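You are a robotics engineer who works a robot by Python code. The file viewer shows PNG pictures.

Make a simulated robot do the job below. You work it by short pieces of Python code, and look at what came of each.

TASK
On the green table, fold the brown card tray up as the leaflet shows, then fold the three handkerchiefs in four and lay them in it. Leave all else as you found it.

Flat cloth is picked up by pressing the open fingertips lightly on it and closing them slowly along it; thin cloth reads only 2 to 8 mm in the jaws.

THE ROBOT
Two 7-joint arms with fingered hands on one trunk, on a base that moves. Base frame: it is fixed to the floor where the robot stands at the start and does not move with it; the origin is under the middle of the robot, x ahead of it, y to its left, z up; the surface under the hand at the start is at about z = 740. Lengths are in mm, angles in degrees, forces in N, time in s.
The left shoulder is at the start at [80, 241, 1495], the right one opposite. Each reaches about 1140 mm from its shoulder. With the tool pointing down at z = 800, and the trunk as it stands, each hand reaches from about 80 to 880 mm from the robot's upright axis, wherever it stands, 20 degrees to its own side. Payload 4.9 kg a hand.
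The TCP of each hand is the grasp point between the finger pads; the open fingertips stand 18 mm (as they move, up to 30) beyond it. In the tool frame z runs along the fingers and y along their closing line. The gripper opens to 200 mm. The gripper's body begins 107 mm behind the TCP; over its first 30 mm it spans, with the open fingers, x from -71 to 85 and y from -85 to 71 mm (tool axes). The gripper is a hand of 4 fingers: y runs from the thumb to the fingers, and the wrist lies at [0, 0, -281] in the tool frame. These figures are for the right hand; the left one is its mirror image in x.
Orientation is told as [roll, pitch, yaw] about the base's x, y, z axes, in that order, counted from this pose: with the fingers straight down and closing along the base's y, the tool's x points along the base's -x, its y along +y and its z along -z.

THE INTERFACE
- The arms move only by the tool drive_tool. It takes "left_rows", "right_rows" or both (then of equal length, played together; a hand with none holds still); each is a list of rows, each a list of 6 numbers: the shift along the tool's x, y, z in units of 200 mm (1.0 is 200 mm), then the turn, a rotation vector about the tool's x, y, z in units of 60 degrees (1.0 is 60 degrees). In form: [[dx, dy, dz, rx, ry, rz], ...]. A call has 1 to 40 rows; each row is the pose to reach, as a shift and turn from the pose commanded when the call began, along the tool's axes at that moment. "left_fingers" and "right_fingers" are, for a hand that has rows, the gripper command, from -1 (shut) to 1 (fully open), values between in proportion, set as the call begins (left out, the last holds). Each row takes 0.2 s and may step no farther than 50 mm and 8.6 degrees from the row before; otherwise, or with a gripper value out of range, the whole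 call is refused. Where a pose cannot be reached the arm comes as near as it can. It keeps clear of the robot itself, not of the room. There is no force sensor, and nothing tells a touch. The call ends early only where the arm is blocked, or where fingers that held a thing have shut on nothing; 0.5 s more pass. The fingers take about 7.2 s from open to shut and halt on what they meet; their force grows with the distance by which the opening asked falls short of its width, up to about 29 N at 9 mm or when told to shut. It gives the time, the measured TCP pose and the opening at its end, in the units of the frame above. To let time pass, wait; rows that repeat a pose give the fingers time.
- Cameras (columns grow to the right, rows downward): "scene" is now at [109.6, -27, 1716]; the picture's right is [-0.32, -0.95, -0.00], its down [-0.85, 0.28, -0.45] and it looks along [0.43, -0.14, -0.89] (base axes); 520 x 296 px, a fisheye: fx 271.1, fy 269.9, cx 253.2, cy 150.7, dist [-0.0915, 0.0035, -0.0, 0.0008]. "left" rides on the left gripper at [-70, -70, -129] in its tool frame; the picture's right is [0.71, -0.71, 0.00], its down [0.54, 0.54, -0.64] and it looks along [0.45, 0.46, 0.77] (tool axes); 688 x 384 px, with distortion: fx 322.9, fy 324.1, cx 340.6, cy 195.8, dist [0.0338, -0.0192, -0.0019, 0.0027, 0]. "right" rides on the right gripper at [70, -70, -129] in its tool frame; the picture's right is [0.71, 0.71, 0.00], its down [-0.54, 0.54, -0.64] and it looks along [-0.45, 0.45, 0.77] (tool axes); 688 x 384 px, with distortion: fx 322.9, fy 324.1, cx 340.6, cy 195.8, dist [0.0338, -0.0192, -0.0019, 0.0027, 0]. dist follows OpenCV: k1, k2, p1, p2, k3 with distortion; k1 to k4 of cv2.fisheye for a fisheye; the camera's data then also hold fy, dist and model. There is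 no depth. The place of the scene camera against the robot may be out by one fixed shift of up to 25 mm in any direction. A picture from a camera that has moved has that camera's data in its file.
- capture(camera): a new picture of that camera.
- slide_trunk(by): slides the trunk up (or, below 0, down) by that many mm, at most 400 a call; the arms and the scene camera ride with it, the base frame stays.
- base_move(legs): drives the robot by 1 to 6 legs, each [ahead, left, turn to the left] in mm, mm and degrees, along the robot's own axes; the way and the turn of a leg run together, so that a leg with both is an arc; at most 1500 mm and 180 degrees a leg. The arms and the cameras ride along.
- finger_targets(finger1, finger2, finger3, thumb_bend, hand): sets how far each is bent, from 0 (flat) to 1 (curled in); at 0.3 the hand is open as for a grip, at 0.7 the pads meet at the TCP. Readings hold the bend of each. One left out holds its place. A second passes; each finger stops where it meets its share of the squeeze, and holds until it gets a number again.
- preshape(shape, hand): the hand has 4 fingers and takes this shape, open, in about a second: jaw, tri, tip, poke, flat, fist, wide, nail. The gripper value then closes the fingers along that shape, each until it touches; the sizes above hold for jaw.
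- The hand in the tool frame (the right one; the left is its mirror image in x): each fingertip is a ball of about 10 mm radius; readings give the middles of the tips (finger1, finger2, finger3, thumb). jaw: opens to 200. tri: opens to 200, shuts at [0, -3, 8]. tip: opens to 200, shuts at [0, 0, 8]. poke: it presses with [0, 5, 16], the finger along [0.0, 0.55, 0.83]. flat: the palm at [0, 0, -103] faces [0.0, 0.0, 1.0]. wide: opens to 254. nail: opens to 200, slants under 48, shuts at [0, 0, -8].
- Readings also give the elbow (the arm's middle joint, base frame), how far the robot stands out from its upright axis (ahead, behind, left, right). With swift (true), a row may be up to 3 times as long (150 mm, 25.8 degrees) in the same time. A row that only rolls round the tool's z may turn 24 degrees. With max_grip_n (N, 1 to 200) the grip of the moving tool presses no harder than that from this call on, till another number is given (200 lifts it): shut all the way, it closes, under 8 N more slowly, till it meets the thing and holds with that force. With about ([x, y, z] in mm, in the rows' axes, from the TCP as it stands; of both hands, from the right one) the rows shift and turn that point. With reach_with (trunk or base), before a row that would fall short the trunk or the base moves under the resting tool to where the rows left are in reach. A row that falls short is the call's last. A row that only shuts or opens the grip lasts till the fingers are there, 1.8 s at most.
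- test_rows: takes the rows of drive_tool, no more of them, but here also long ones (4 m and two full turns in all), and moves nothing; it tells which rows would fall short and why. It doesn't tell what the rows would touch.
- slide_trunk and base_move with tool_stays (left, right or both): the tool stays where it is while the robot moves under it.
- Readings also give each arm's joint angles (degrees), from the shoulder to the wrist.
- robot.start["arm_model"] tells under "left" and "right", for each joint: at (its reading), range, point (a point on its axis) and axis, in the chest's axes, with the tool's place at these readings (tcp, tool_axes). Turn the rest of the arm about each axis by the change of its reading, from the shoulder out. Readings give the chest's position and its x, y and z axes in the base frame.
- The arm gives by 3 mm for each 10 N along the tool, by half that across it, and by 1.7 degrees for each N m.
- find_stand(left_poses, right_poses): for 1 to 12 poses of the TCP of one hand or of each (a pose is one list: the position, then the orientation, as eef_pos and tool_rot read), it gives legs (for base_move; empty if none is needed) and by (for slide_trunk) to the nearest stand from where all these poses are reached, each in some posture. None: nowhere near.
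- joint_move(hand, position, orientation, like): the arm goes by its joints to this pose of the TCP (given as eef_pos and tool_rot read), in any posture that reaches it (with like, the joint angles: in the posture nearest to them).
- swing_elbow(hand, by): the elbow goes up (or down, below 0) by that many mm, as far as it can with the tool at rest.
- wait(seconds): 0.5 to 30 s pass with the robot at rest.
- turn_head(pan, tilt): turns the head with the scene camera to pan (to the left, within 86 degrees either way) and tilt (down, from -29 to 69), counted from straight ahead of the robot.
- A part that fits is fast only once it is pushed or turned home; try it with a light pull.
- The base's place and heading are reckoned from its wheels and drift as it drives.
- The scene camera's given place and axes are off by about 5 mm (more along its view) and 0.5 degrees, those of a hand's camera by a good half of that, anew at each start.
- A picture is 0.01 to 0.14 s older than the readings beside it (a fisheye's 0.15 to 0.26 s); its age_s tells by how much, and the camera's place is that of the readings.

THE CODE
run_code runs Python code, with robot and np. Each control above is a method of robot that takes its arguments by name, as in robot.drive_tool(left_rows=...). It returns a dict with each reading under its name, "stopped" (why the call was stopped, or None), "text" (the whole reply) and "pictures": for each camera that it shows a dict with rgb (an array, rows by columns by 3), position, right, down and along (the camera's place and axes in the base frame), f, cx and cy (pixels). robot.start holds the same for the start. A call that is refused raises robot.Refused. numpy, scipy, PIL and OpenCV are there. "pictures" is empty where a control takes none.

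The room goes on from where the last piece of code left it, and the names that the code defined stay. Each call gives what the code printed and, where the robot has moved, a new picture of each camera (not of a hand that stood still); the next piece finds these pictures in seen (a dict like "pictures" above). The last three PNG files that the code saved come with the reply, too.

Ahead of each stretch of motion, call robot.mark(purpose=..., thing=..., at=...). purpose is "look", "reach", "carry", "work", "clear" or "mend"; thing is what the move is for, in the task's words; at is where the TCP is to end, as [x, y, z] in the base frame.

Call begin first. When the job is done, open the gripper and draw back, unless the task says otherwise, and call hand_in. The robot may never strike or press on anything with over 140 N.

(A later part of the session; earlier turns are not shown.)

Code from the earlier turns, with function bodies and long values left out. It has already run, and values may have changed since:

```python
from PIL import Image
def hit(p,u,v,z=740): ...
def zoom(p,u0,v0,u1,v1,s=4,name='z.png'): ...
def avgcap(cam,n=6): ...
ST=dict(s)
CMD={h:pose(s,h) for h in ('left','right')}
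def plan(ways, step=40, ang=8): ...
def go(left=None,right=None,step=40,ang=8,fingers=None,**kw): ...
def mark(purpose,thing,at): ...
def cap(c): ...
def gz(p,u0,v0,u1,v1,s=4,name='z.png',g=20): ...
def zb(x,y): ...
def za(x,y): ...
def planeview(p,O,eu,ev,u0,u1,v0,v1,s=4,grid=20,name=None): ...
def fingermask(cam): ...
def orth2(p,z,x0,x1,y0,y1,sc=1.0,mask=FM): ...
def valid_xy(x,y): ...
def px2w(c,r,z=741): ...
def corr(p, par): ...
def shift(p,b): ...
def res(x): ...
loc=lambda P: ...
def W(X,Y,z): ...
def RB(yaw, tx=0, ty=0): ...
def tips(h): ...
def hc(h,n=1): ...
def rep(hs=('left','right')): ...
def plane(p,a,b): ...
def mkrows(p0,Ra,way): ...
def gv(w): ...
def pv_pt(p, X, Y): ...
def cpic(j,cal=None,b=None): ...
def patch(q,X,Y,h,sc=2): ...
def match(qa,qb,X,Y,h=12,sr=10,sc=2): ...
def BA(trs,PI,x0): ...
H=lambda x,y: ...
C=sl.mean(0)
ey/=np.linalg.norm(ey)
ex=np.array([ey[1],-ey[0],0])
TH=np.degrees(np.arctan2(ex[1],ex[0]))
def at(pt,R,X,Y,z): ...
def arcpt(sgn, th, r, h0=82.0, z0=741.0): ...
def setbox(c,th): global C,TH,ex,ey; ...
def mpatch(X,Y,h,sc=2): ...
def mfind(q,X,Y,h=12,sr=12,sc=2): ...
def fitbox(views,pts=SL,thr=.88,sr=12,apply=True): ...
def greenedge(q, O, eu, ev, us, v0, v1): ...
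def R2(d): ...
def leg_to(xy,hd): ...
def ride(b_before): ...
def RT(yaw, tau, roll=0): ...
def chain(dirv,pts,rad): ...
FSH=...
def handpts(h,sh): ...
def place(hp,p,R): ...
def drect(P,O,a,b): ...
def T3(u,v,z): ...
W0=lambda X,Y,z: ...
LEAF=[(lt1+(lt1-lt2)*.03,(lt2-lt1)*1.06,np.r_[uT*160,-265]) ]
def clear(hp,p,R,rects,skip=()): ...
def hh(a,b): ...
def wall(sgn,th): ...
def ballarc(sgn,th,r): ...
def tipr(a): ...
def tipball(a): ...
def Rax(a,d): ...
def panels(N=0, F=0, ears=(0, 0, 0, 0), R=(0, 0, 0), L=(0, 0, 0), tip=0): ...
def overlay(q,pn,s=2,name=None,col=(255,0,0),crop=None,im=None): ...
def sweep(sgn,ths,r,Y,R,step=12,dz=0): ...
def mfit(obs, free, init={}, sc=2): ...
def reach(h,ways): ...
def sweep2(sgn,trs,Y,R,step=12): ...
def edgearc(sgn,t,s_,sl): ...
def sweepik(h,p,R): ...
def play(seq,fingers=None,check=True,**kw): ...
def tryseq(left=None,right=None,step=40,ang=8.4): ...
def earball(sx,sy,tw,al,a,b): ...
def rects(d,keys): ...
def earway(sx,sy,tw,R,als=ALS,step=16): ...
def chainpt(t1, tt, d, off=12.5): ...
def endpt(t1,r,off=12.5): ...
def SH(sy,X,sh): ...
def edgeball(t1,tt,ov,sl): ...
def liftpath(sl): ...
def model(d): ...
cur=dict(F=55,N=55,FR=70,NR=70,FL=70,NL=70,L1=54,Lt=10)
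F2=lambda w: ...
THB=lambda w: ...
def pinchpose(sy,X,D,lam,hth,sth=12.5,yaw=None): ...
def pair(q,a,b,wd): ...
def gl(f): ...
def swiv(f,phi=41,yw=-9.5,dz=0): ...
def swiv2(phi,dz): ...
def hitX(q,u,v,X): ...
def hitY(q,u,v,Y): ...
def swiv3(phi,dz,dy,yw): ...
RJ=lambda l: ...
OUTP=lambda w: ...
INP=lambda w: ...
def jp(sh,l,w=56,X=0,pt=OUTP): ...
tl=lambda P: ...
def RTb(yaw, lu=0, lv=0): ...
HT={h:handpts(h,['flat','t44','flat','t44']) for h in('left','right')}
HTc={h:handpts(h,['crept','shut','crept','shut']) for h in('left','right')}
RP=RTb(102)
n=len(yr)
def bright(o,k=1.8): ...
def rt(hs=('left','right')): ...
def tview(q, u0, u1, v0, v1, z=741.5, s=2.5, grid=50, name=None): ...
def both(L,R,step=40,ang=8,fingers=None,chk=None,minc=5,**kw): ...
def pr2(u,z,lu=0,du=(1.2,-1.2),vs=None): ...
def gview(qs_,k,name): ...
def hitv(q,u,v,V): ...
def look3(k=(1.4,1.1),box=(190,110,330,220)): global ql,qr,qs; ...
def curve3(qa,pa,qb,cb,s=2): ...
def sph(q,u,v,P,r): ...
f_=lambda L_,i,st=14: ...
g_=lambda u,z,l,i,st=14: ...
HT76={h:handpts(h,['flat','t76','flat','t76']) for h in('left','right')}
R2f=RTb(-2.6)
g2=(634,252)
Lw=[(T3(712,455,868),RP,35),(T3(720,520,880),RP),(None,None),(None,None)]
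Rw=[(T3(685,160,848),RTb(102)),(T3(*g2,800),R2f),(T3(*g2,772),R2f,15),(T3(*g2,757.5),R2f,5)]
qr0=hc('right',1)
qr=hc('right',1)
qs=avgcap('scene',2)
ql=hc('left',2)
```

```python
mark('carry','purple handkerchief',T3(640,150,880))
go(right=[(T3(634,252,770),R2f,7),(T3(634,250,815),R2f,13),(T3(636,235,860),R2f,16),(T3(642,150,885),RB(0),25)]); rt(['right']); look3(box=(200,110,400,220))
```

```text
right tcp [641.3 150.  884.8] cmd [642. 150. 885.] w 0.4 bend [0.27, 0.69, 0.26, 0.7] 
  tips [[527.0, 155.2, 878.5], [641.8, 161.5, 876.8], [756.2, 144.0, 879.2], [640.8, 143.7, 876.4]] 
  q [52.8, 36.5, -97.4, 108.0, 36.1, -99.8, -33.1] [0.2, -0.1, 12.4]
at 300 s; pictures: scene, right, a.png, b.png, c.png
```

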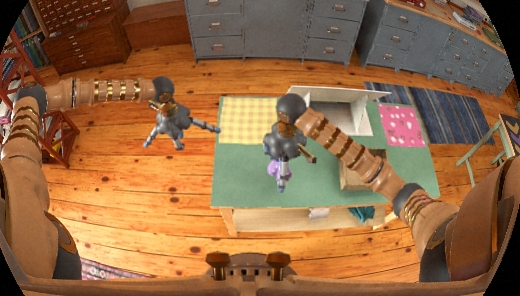

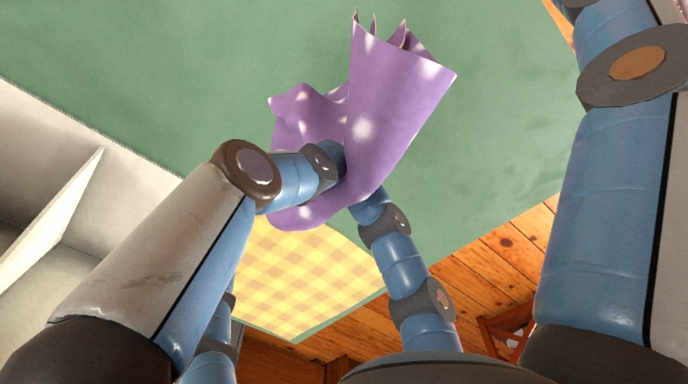

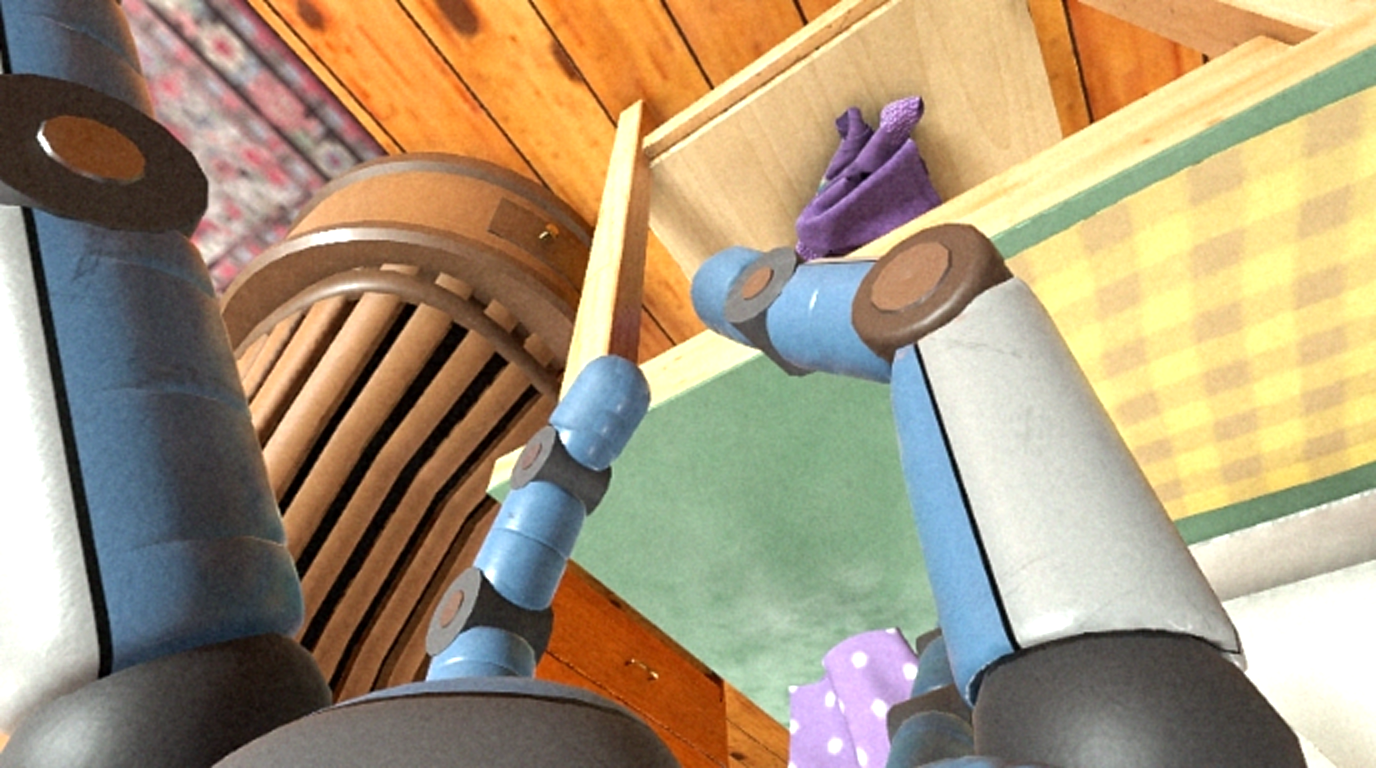

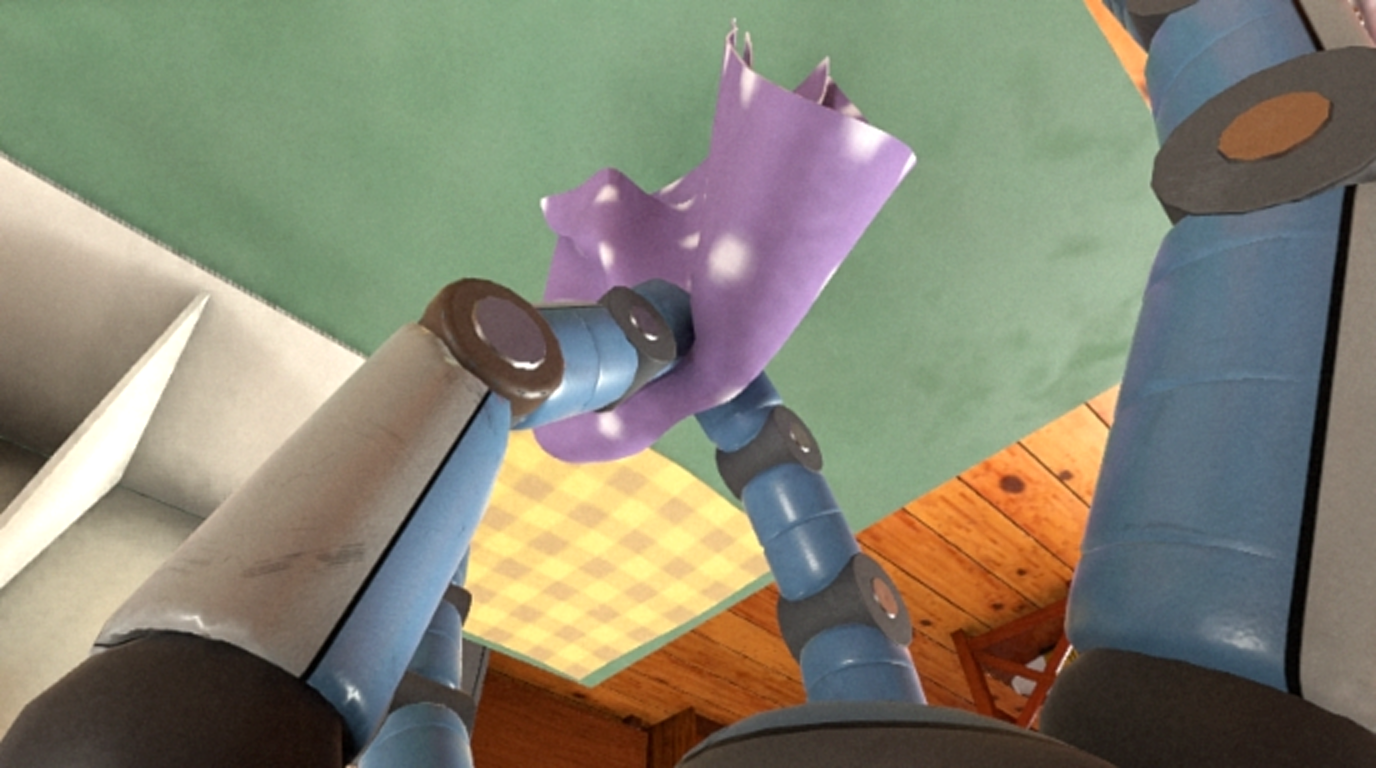

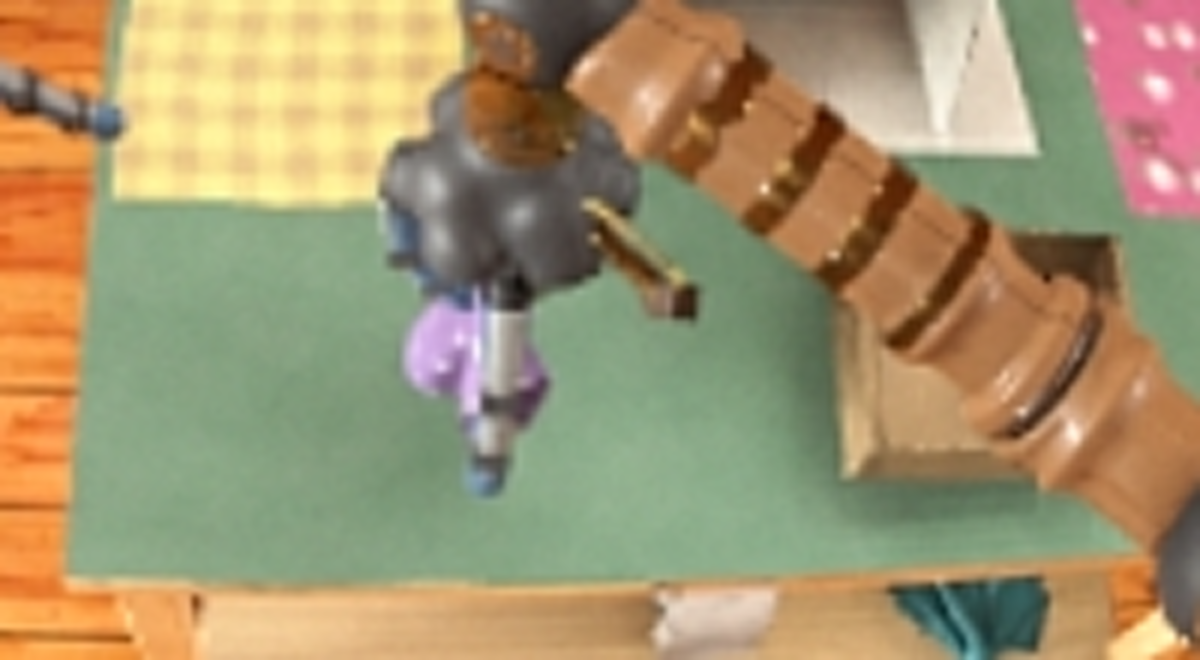

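```python
cur.update(N=88,F=88)
TR=rects(cur,['N','F','Le','Li','Re','Ri'])
def tp_(Y,h,tau,X=0,sy=-1):
    R=RT(0 if sy<0 else -180,tau); return at(np.array([0,0,8.]),R,X,Y,743+h),R
IN=[(190,118,0),(135,92,8),(102,83,14),(70,72,18),(40,54,20),(8,39,20),(-26,30,18)]
seq=plan({'right':[tp_(*x)+(35 if i==0 else 14,) for i,x in enumerate(IN)]})
print([clear(HTc['right'],*x,TR) for x in seq['right'][-14:]]); print(clear(HT['right'],*seq['right'][-1],TR), min(clear(HTc['right'],*x,LEAF)[0] for x in seq['right']))
assert min(clear(HTc['right'],*x,TR)[0] for x in seq['right'])>4
mark('carry','purple handkerchief',seq['right'][-1][0])
n=len(seq['right']); play({'right':seq['right'][:n-7]})
qr=hc('right',1); overlay(qr,model(cur),2,'a.png'); rep(['right']); rest=seq['right'][n-7:]
```

```text
[(np.float64(14.0), np.str_('th')), (np.float64(12.5), np.str_('th')), (np.float64(12.0), np.str_('f2')), (np.float64(11.7), np.str_('f2')), (np.float64(16.7), np.str_('f2')), (np.float64(22.7), np.str_('f1')), (np.float64(21.3), np.str_('f1')), (np.float64(20.7), np.str_('f1')), (np.float64(20.1), np.str_('f1')), (np.float64(19.6), np.str_('f1')), (np.float64(18.3), np.str_('f1')), (np.float64(17.0), np.str_('f1')), (np.float64(12.2), np.str_('th')), (np.float64(1.4), np.str_('th'))]
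(np.float64(-7.3), np.str_('th')) 129.2
Traceback (most recent call last):
  File "code145", line 8, in <module>
    assert min(clear(HTc['right'],*x,TR)[0] for x in seq['right'])>4
           ^^^^^^^^^^^^^^^^^^^^^^^^^^^^^^^^^^^^^^^^^^^^^^^^^^^^^^^^^
AssertionError
at 300 s; pictures: none, as the robot has not moved
```

```python
FSH['t24']=[(55,-110),(56,-48),(30,-17),(22,8)]; HT24={h:handpts(h,['flat','t24','flat','t24']) for h in('left','right')}
for Y,h,t in((-20,30,10),(-16,30,14),(-10,30,18),(-22,34,12)): print(Y,h,t,clear(HTc['right'],*tp_(Y,h,t),TR),clear(HT24['right'],*tp_(Y,h,t),TR))
IN=[(190,118,0),(135,92,8),(102,83,14),(70,72,18),(40,54,20),(10,39,18),(-18,30,12)]
seq=plan({'right':[tp_(*x)+(35 if i==0 else 14,) for i,x in enumerate(IN)]})
assert min(clear(HTc['right'],*x,TR)[0] for x in seq['right'])>4
mark('carry','purple handkerchief',seq['right'][-1][0])
n=len(seq['right']); play({'right':seq['right'][:n-7]})
qr=hc('right',1); overlay(qr,model(cur),2,'a.png'); rep(['right']); rest=seq['right'][n-7:]
```

```text
-20 30 10 (np.float64(15.1), np.str_('f1')) (np.float64(9.2), np.str_('th'))
-16 30 14 (np.float64(14.7), np.str_('th')) (np.float64(7.2), np.str_('th'))
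-10 30 18 (np.float64(14.4), np.str_('f1')) (np.float64(8.3), np.str_('th'))
-22 34 12 (np.float64(14.1), np.str_('th')) (np.float64(8.1), np.str_('th'))
right tcp [ -0.8  48.1 810.4] cmd [ -0.   47.4 810.5] rot [19.3, -0.2, 12.8] w 0.4 bend [0.27, 0.69, 0.26, 0.7] 
   tool tips [[114.4, -0.1, 6.1], [0.0, 11.5, 8.0], [-115.0, -0.8, 5.8], [0.0, -6.3, 6.4]] 
   box tips [[-115.1, 49.7, 804.2], [-0.8, 61.6, 806.7], [114.3, 49.6, 805.1], [-0.7, 44.3, 802.3]] 
   q [88.2, 44.0, -99.3, 88.7, 62.5, -78.9, -82.8] elb [293.0, -216.0, 1168.0]
at 306 s; pictures: scene, right, a.png
```

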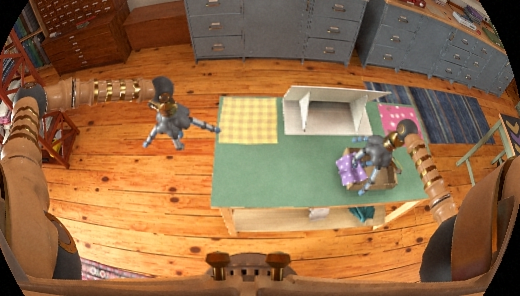

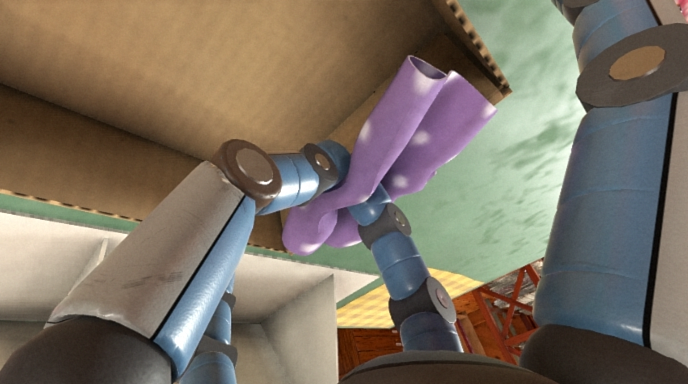

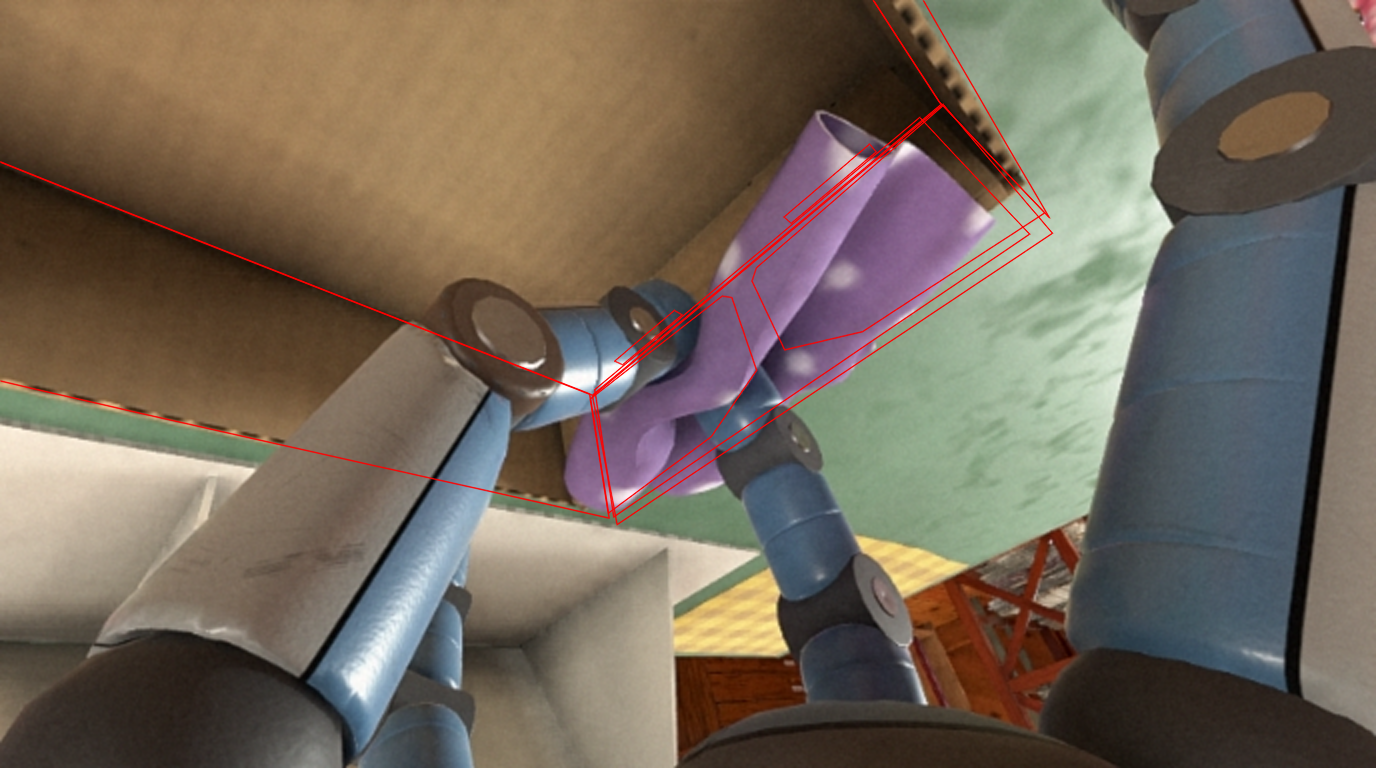

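```python
qr=hc('right',3); qs=avgcap('scene',3); ql=hc('left',2)
overlay(qr,model(cur),2,'a.png',im=bright(zoom(qr,0,0,688,384,2,None),1.2))
zoom(qs,150,60,400,250,5,'b.png')
Image.fromarray(bright(zoom(ql,0,0,688,384,2,None),1.2)).save('c.png')
rep(('right',))
```

```text
right tcp [ -0.8  48.1 810.4] cmd [ -0.   47.4 810.5] rot [19.3, -0.2, 12.8] w 0.4 bend [0.27, 0.69, 0.26, 0.7] 
   tool tips [[114.4, -0.1, 6.1], [0.0, 11.5, 8.0], [-115.0, -0.8, 5.8], [0.0, -6.3, 6.4]] 
   box tips [[-115.1, 49.7, 804.2], [-0.8, 61.6, 806.7], [114.3, 49.6, 805.1], [-0.7, 44.3, 802.3]] 
   q [88.2, 44.0, -99.3, 88.7, 62.5, -78.9, -82.8] elb [293.0, -216.0, 1168.0]
at 306 s; pictures: a.png, b.png, c.png
```

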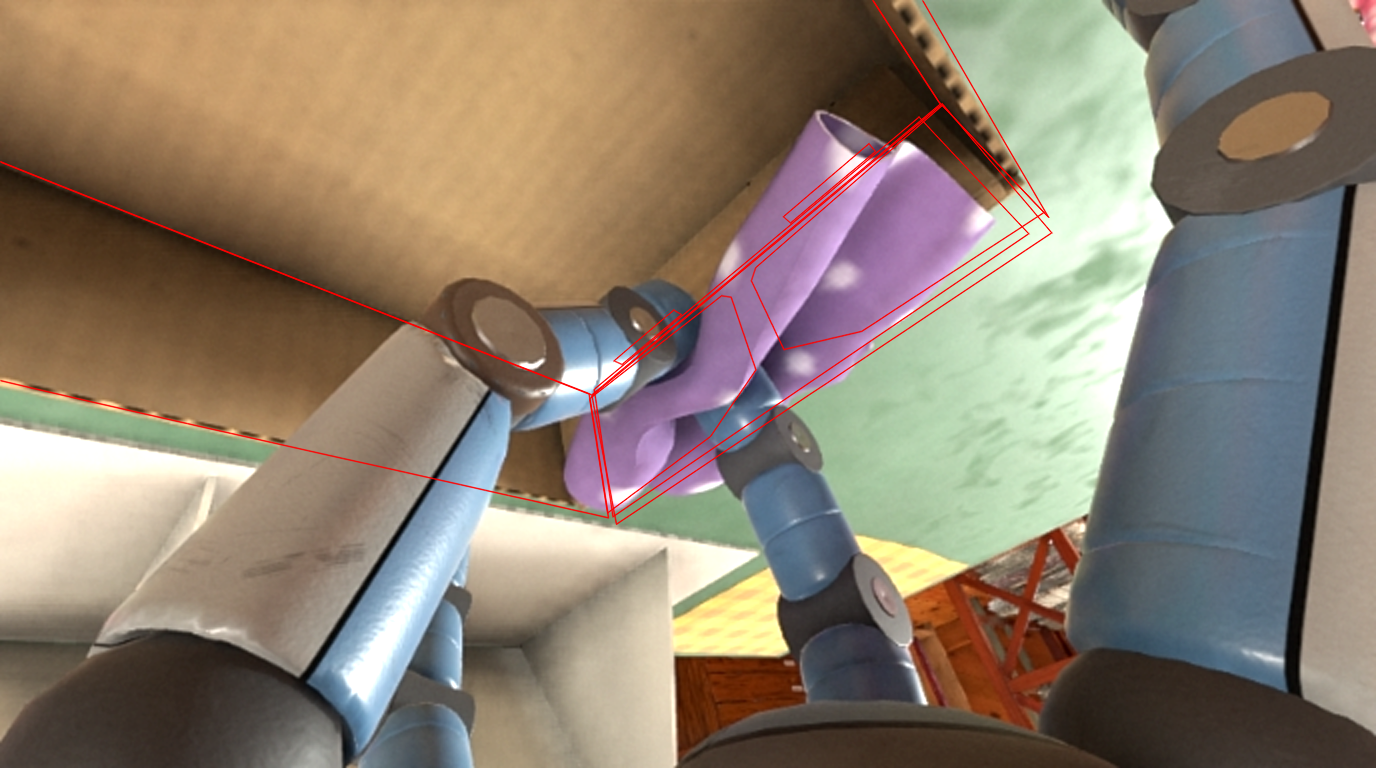

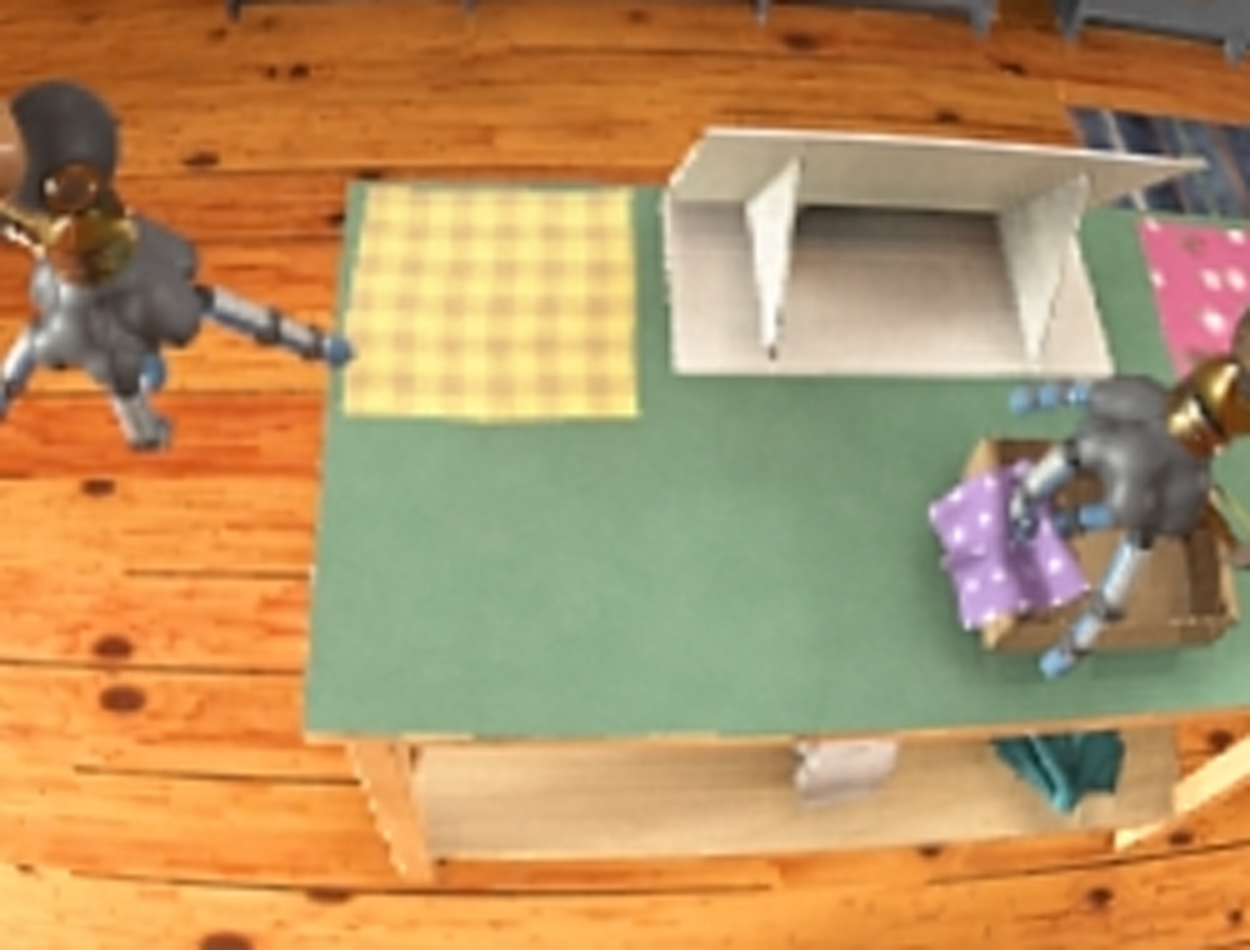

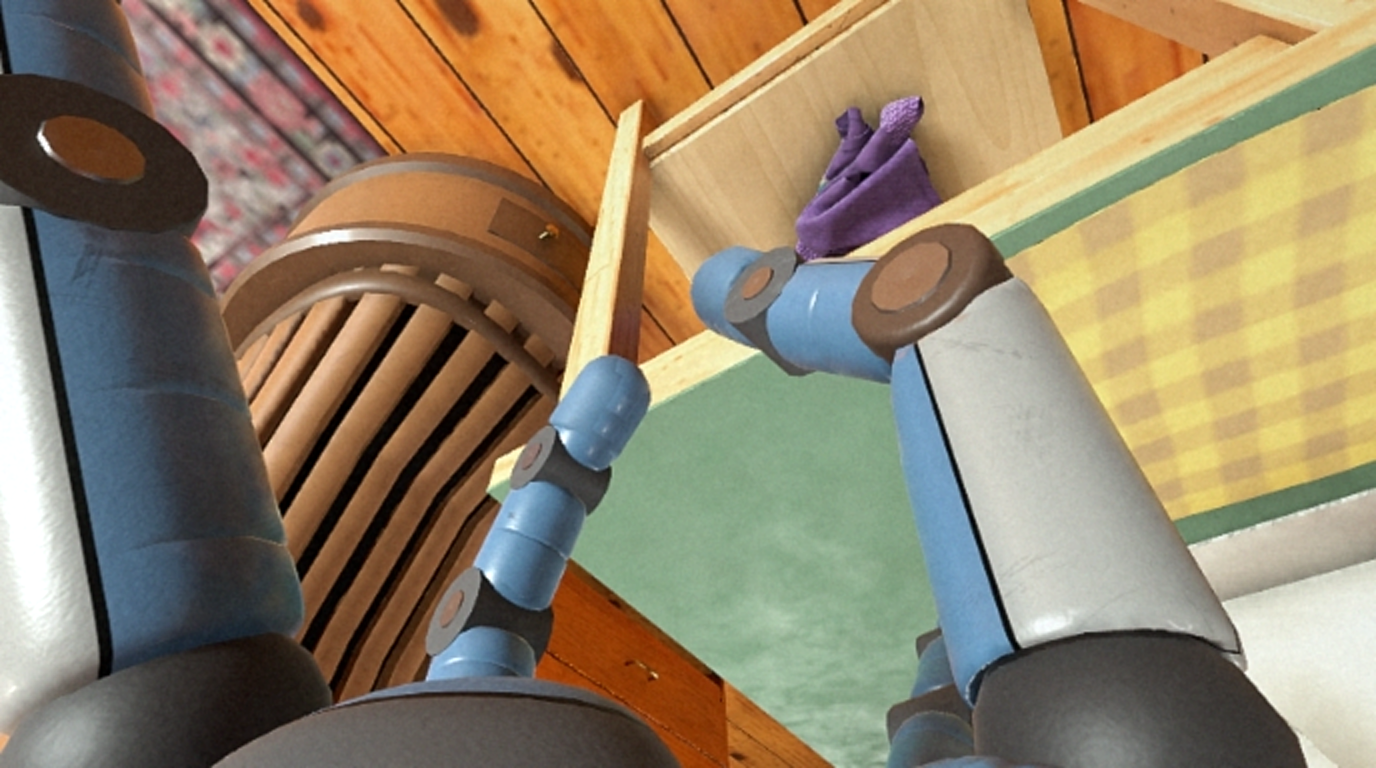

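```python
pn=model(cur)
for k,Q in pn.items(): print(k,[loc(p).tolist() for p in Q])
gz(qr,380,0,560,140,7,'a.png'); gz(qr,230,110,400,280,7,'b.png'); gz(qr,0,60,240,240,5,'c.png')
```

```text
floor [[-82.0, -106.5, 743.0], [82.0, -106.5, 743.0], [82.0, 106.5, 743.0], [-82.0, 106.5, 743.0]]
N [[-82.0, -105.0, 743.0], [-84.0, -105.0, 800.0], [-84.0, 105.0, 800.0], [-82.0, 105.0, 743.0]]
NR [[-82.1, -105.0, 745.5], [-83.9, -105.0, 798.0], [-30.4, -105.0, 796.1], [-5.9, -105.0, 784.7], [-4.8, -105.0, 751.7], [-8.1, -105.0, 748.1]]
NL [[-82.1, 105.0, 745.5], [-83.9, 105.0, 798.0], [-30.4, 105.0, 796.1], [-5.9, 105.0, 784.7], [-4.8, 105.0, 751.7], [-8.1, 105.0, 748.1]]
F [[82.0, -105.0, 743.0], [84.0, -105.0, 800.0], [84.0, 105.0, 800.0], [82.0, 105.0, 743.0]]
FR [[82.1, -105.0, 745.5], [83.9, -105.0, 798.0], [30.4, -105.0, 796.1], [5.9, -105.0, 784.7], [4.8, -105.0, 751.7], [8.1, -105.0, 748.1]]
FL [[82.1, 105.0, 745.5], [83.9, 105.0, 798.0], [30.4, 105.0, 796.1], [5.9, 105.0, 784.7], [4.8, 105.0, 751.7], [8.1, 105.0, 748.1]]
Re [[-82.5, -107.0, 743.0], [82.5, -107.0, 743.0], [82.5, -107.0, 803.0], [-82.5, -107.0, 803.0]]
Ri [[-78.3, -101.5, 803.0], [78.3, -101.5, 803.0], [75.4, -101.5, 746.5], [-75.4, -101.5, 746.5]]
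Le [[-82.5, 107.0, 743.0], [82.5, 107.0, 743.0], [82.5, 107.0, 803.0], [-82.5, 107.0, 803.0]]
Li [[-78.3, 101.5, 803.0], [78.3, 101.5, 803.0], [75.4, 101.5, 746.5], [-75.4, 101.5, 746.5]]
s-43-102 [[-60.3, -104.2, 743.0], [-26.3, -104.2, 743.0], [-26.3, -99.8, 743.0], [-60.3, -99.8, 743.0]]
s-43102 [[-60.3, 99.8, 743.0], [-26.3, 99.8, 743.0], [-26.3, 104.2, 743.0], [-60.3, 104.2, 743.0]]
s43-102 [[26.3, -104.2, 743.0], [60.3, -104.2, 743.0], [60.3, -99.8, 743.0], [26.3, -99.8, 743.0]]
s43102 [[26.3, 99.8, 743.0], [60.3, 99.8, 743.0], [60.3, 104.2, 743.0], [26.3, 104.2, 743.0]]
at 306 s; pictures: a.png, b.png, c.png
```

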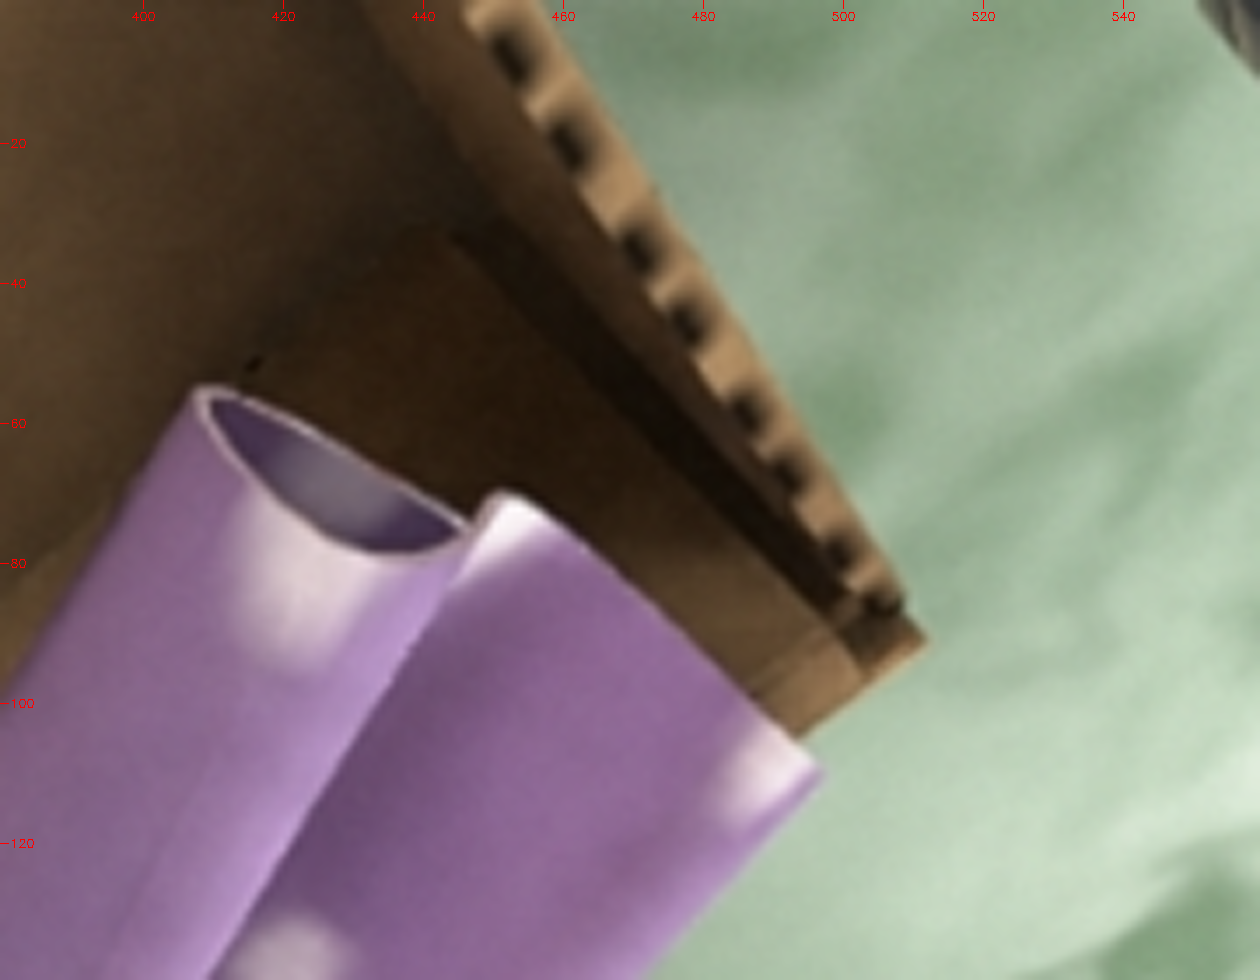

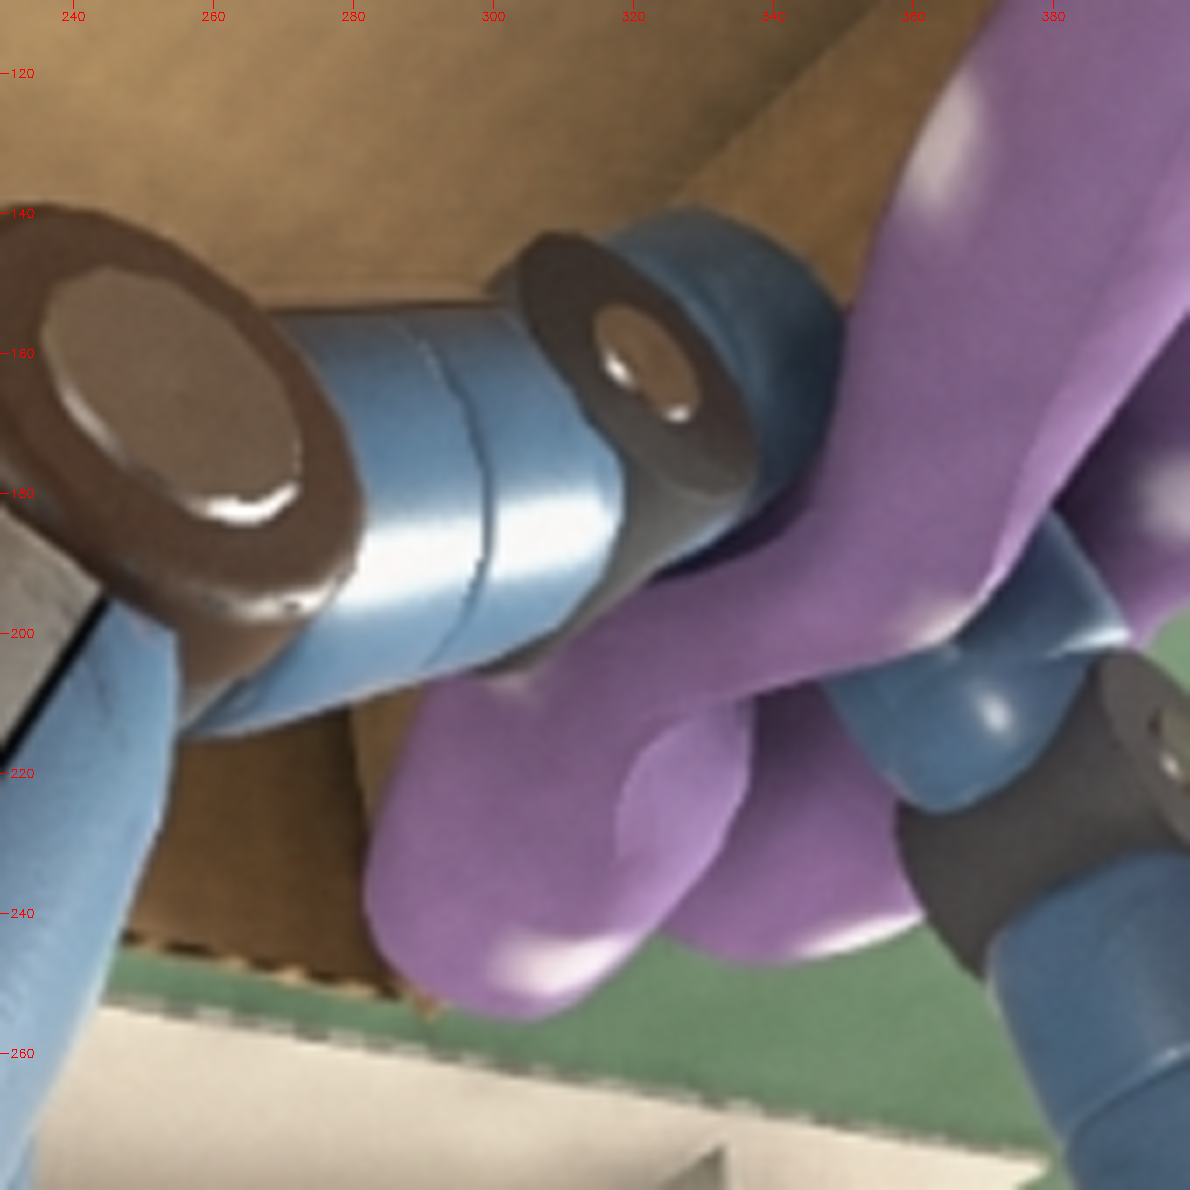

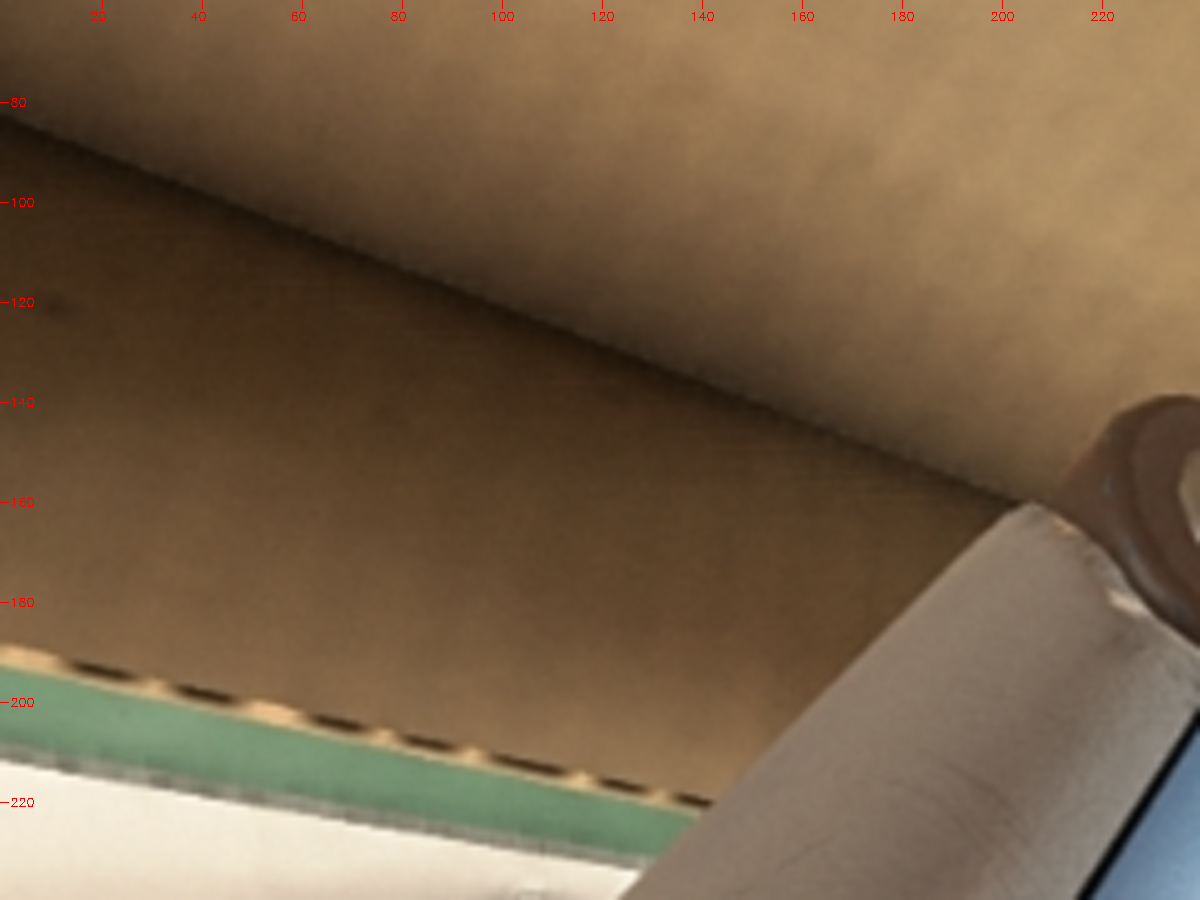

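```python
o=lambda k,x,y:(qr,k,(x+.5,y+.5))
obs=[o(('F',1,2),2,190.5),o(('F',1,2),138,220),o(('F',1,2),270,248.5),o(('F',0,3),2,82.5),o(('F',0,3),200,159),
     o(('N',1,2),452,2),o(('N',1,2),490,62),o(('N',2),507,87),o(('Le',3),510.5,91),o(('Li',2,3),326,136),o(('Li',2,3),353,112),o(('Li',2,3),382,81),o(('Le',2),291,254)]
d=mfit(obs,['x','y','yaw'],cur,sc=1)
d2=mfit(obs,['x','y','yaw','tx','z'],cur,sc=1)
overlay(qr,model(d),2,'a.png',im=bright(zoom(qr,0,0,688,384,2,None),1.2))
```

```text
{'F': 88.0, 'N': 88.0, 'FR': 90.0, 'NR': 90.0, 'FL': 90.0, 'NL': 90.0, 'L1': 90.0, 'Lt': 180.0, 'R1': 90.0, 'Rt': 180.0, 'x': 0.8, 'y': -23.3, 'yaw': 0.4} res 4.7
{'F': 88.0, 'N': 88.0, 'FR': 90.0, 'NR': 90.0, 'FL': 90.0, 'NL': 90.0, 'L1': 90.0, 'Lt': 180.0, 'R1': 90.0, 'Rt': 180.0, 'x': 2.1, 'y': -20.0, 'yaw': 0.7, 'tx': -0.9, 'z': -1.8} res 2.6
at 306 s; pictures: a.png
```

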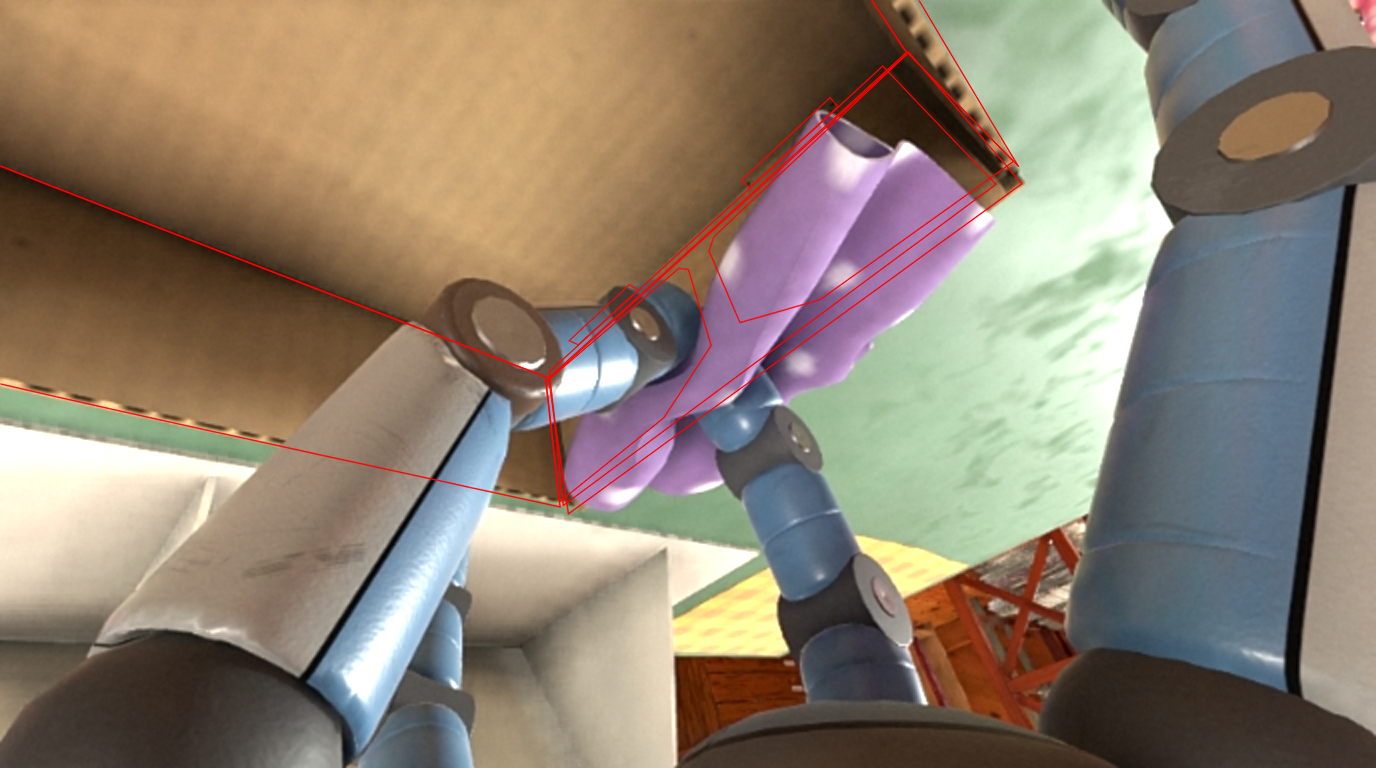

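```python
C_old2=C.copy()
setbox(C+1.2*ex-21.5*ey,TH+0.5); TR=rects(cur,['N','F','Le','Li','Re','Ri'])
print(tl(C),TH, loc(CMD['right'][0]))
print('plate corner',tl(hit(qr,378.5,276.5,744)), 'LEAF',[[tl(x[0]).tolist(),tl(x[0]+x[1]+x[2]).tolist()] for x in LEAF])
for Y,h,tau in [(40,54,20),(10,39,18),(-18,30,12),(-25,28,10),(-30,28,6),(-35,28,4),(-30,24,6),(-30,20,4),(-40,26,0),(-45,26,-5)]:
    print(Y,h,tau,clear(HTc['right'],*tp_(Y,h,tau),TR),clear(HT24['right'],*tp_(Y,h,tau),TR),clear(HT24['right'],*tp_(Y,h,tau),LEAF))
```

```text
[ 648.9 -241.1  743. ] 13.139999999999999 [ -0.6  68.9 810.5]
plate corner [830.8 112.  744. ] LEAF [[[877.0, -315.8, 1005.0], [1031.1, 102.9, 740.0]]]
40 54 20 (np.float64(20.7), np.str_('f1')) (np.float64(31.0), np.str_('f2')) (np.float64(154.1), np.str_('f3'))
10 39 18 (np.float64(18.4), np.str_('f1')) (np.float64(30.1), np.str_('th')) (np.float64(162.9), np.str_('f3'))
-18 30 12 (np.float64(15.0), np.str_('f1')) (np.float64(8.0), np.str_('th')) (np.float64(168.3), np.str_('f3'))
-25 28 10 (np.float64(10.6), np.str_('th')) (np.float64(4.3), np.str_('th')) (np.float64(169.5), np.str_('f3'))
-30 28 6 (np.float64(11.7), np.str_('th')) (np.float64(6.9), np.str_('th')) (np.float64(169.6), np.str_('f3'))
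-35 28 4 (np.float64(11.0), np.str_('th')) (np.float64(5.9), np.str_('th')) (np.float64(169.7), np.str_('f3'))
-30 24 6 (np.float64(9.1), np.str_('th')) (np.float64(3.5), np.str_('th')) (np.float64(171.6), np.str_('f3'))
-30 20 4 (np.float64(9.4), np.str_('th')) (np.float64(3.3), np.str_('th')) (np.float64(173.6), np.str_('f3'))
-40 26 0 (np.float64(11.5), np.str_('th')) (np.float64(6.2), np.str_('th')) (np.float64(170.8), np.str_('f3'))
-45 26 -5 (np.float64(13.4), np.str_('f1')) (np.float64(7.7), np.str_('th')) (np.float64(171.0), np.str_('f3'))
at 306 s; pictures: none, as the robot has not moved
```

```python
ways=[tp_(*x)+(12,) for x in [(40,56,20),(10,40,18),(-18,30,12),(-27,27,8)]]
mark('carry','purple handkerchief',ways[-1][0])
go(right=ways)
rep(('right',))
qr=hc('right',2); qs=avgcap('scene',3)
overlay(qr,model(cur),2,'a.png',im=bright(zoom(qr,0,0,688,384,2,None),1.2))
zoom(qs,310,120,430,210,8,'b.png')
```

```text
right tcp [ -0.3 -27.2 777.3] cmd [ -0.  -28.1 777.9] rot [8.0, -0.1, 13.2] w 0.4 bend [0.27, 0.69, 0.26, 0.7] 
   tool tips [[114.4, -0.1, 6.1], [0.0, 11.5, 8.0], [-115.0, -0.8, 5.8], [0.9, -6.9, 8.5]] 
   box tips [[-114.7, -26.6, 771.0], [-0.3, -14.7, 771.0], [114.7, -27.1, 771.6], [-1.2, -32.9, 767.9]] 
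   q [86.6, 47.4, -100.4, 81.9, 55.6, -75.3, -85.1] elb [306.0, -230.0, 1186.0]
at 309 s; pictures: scene, right, a.png, b.png
```

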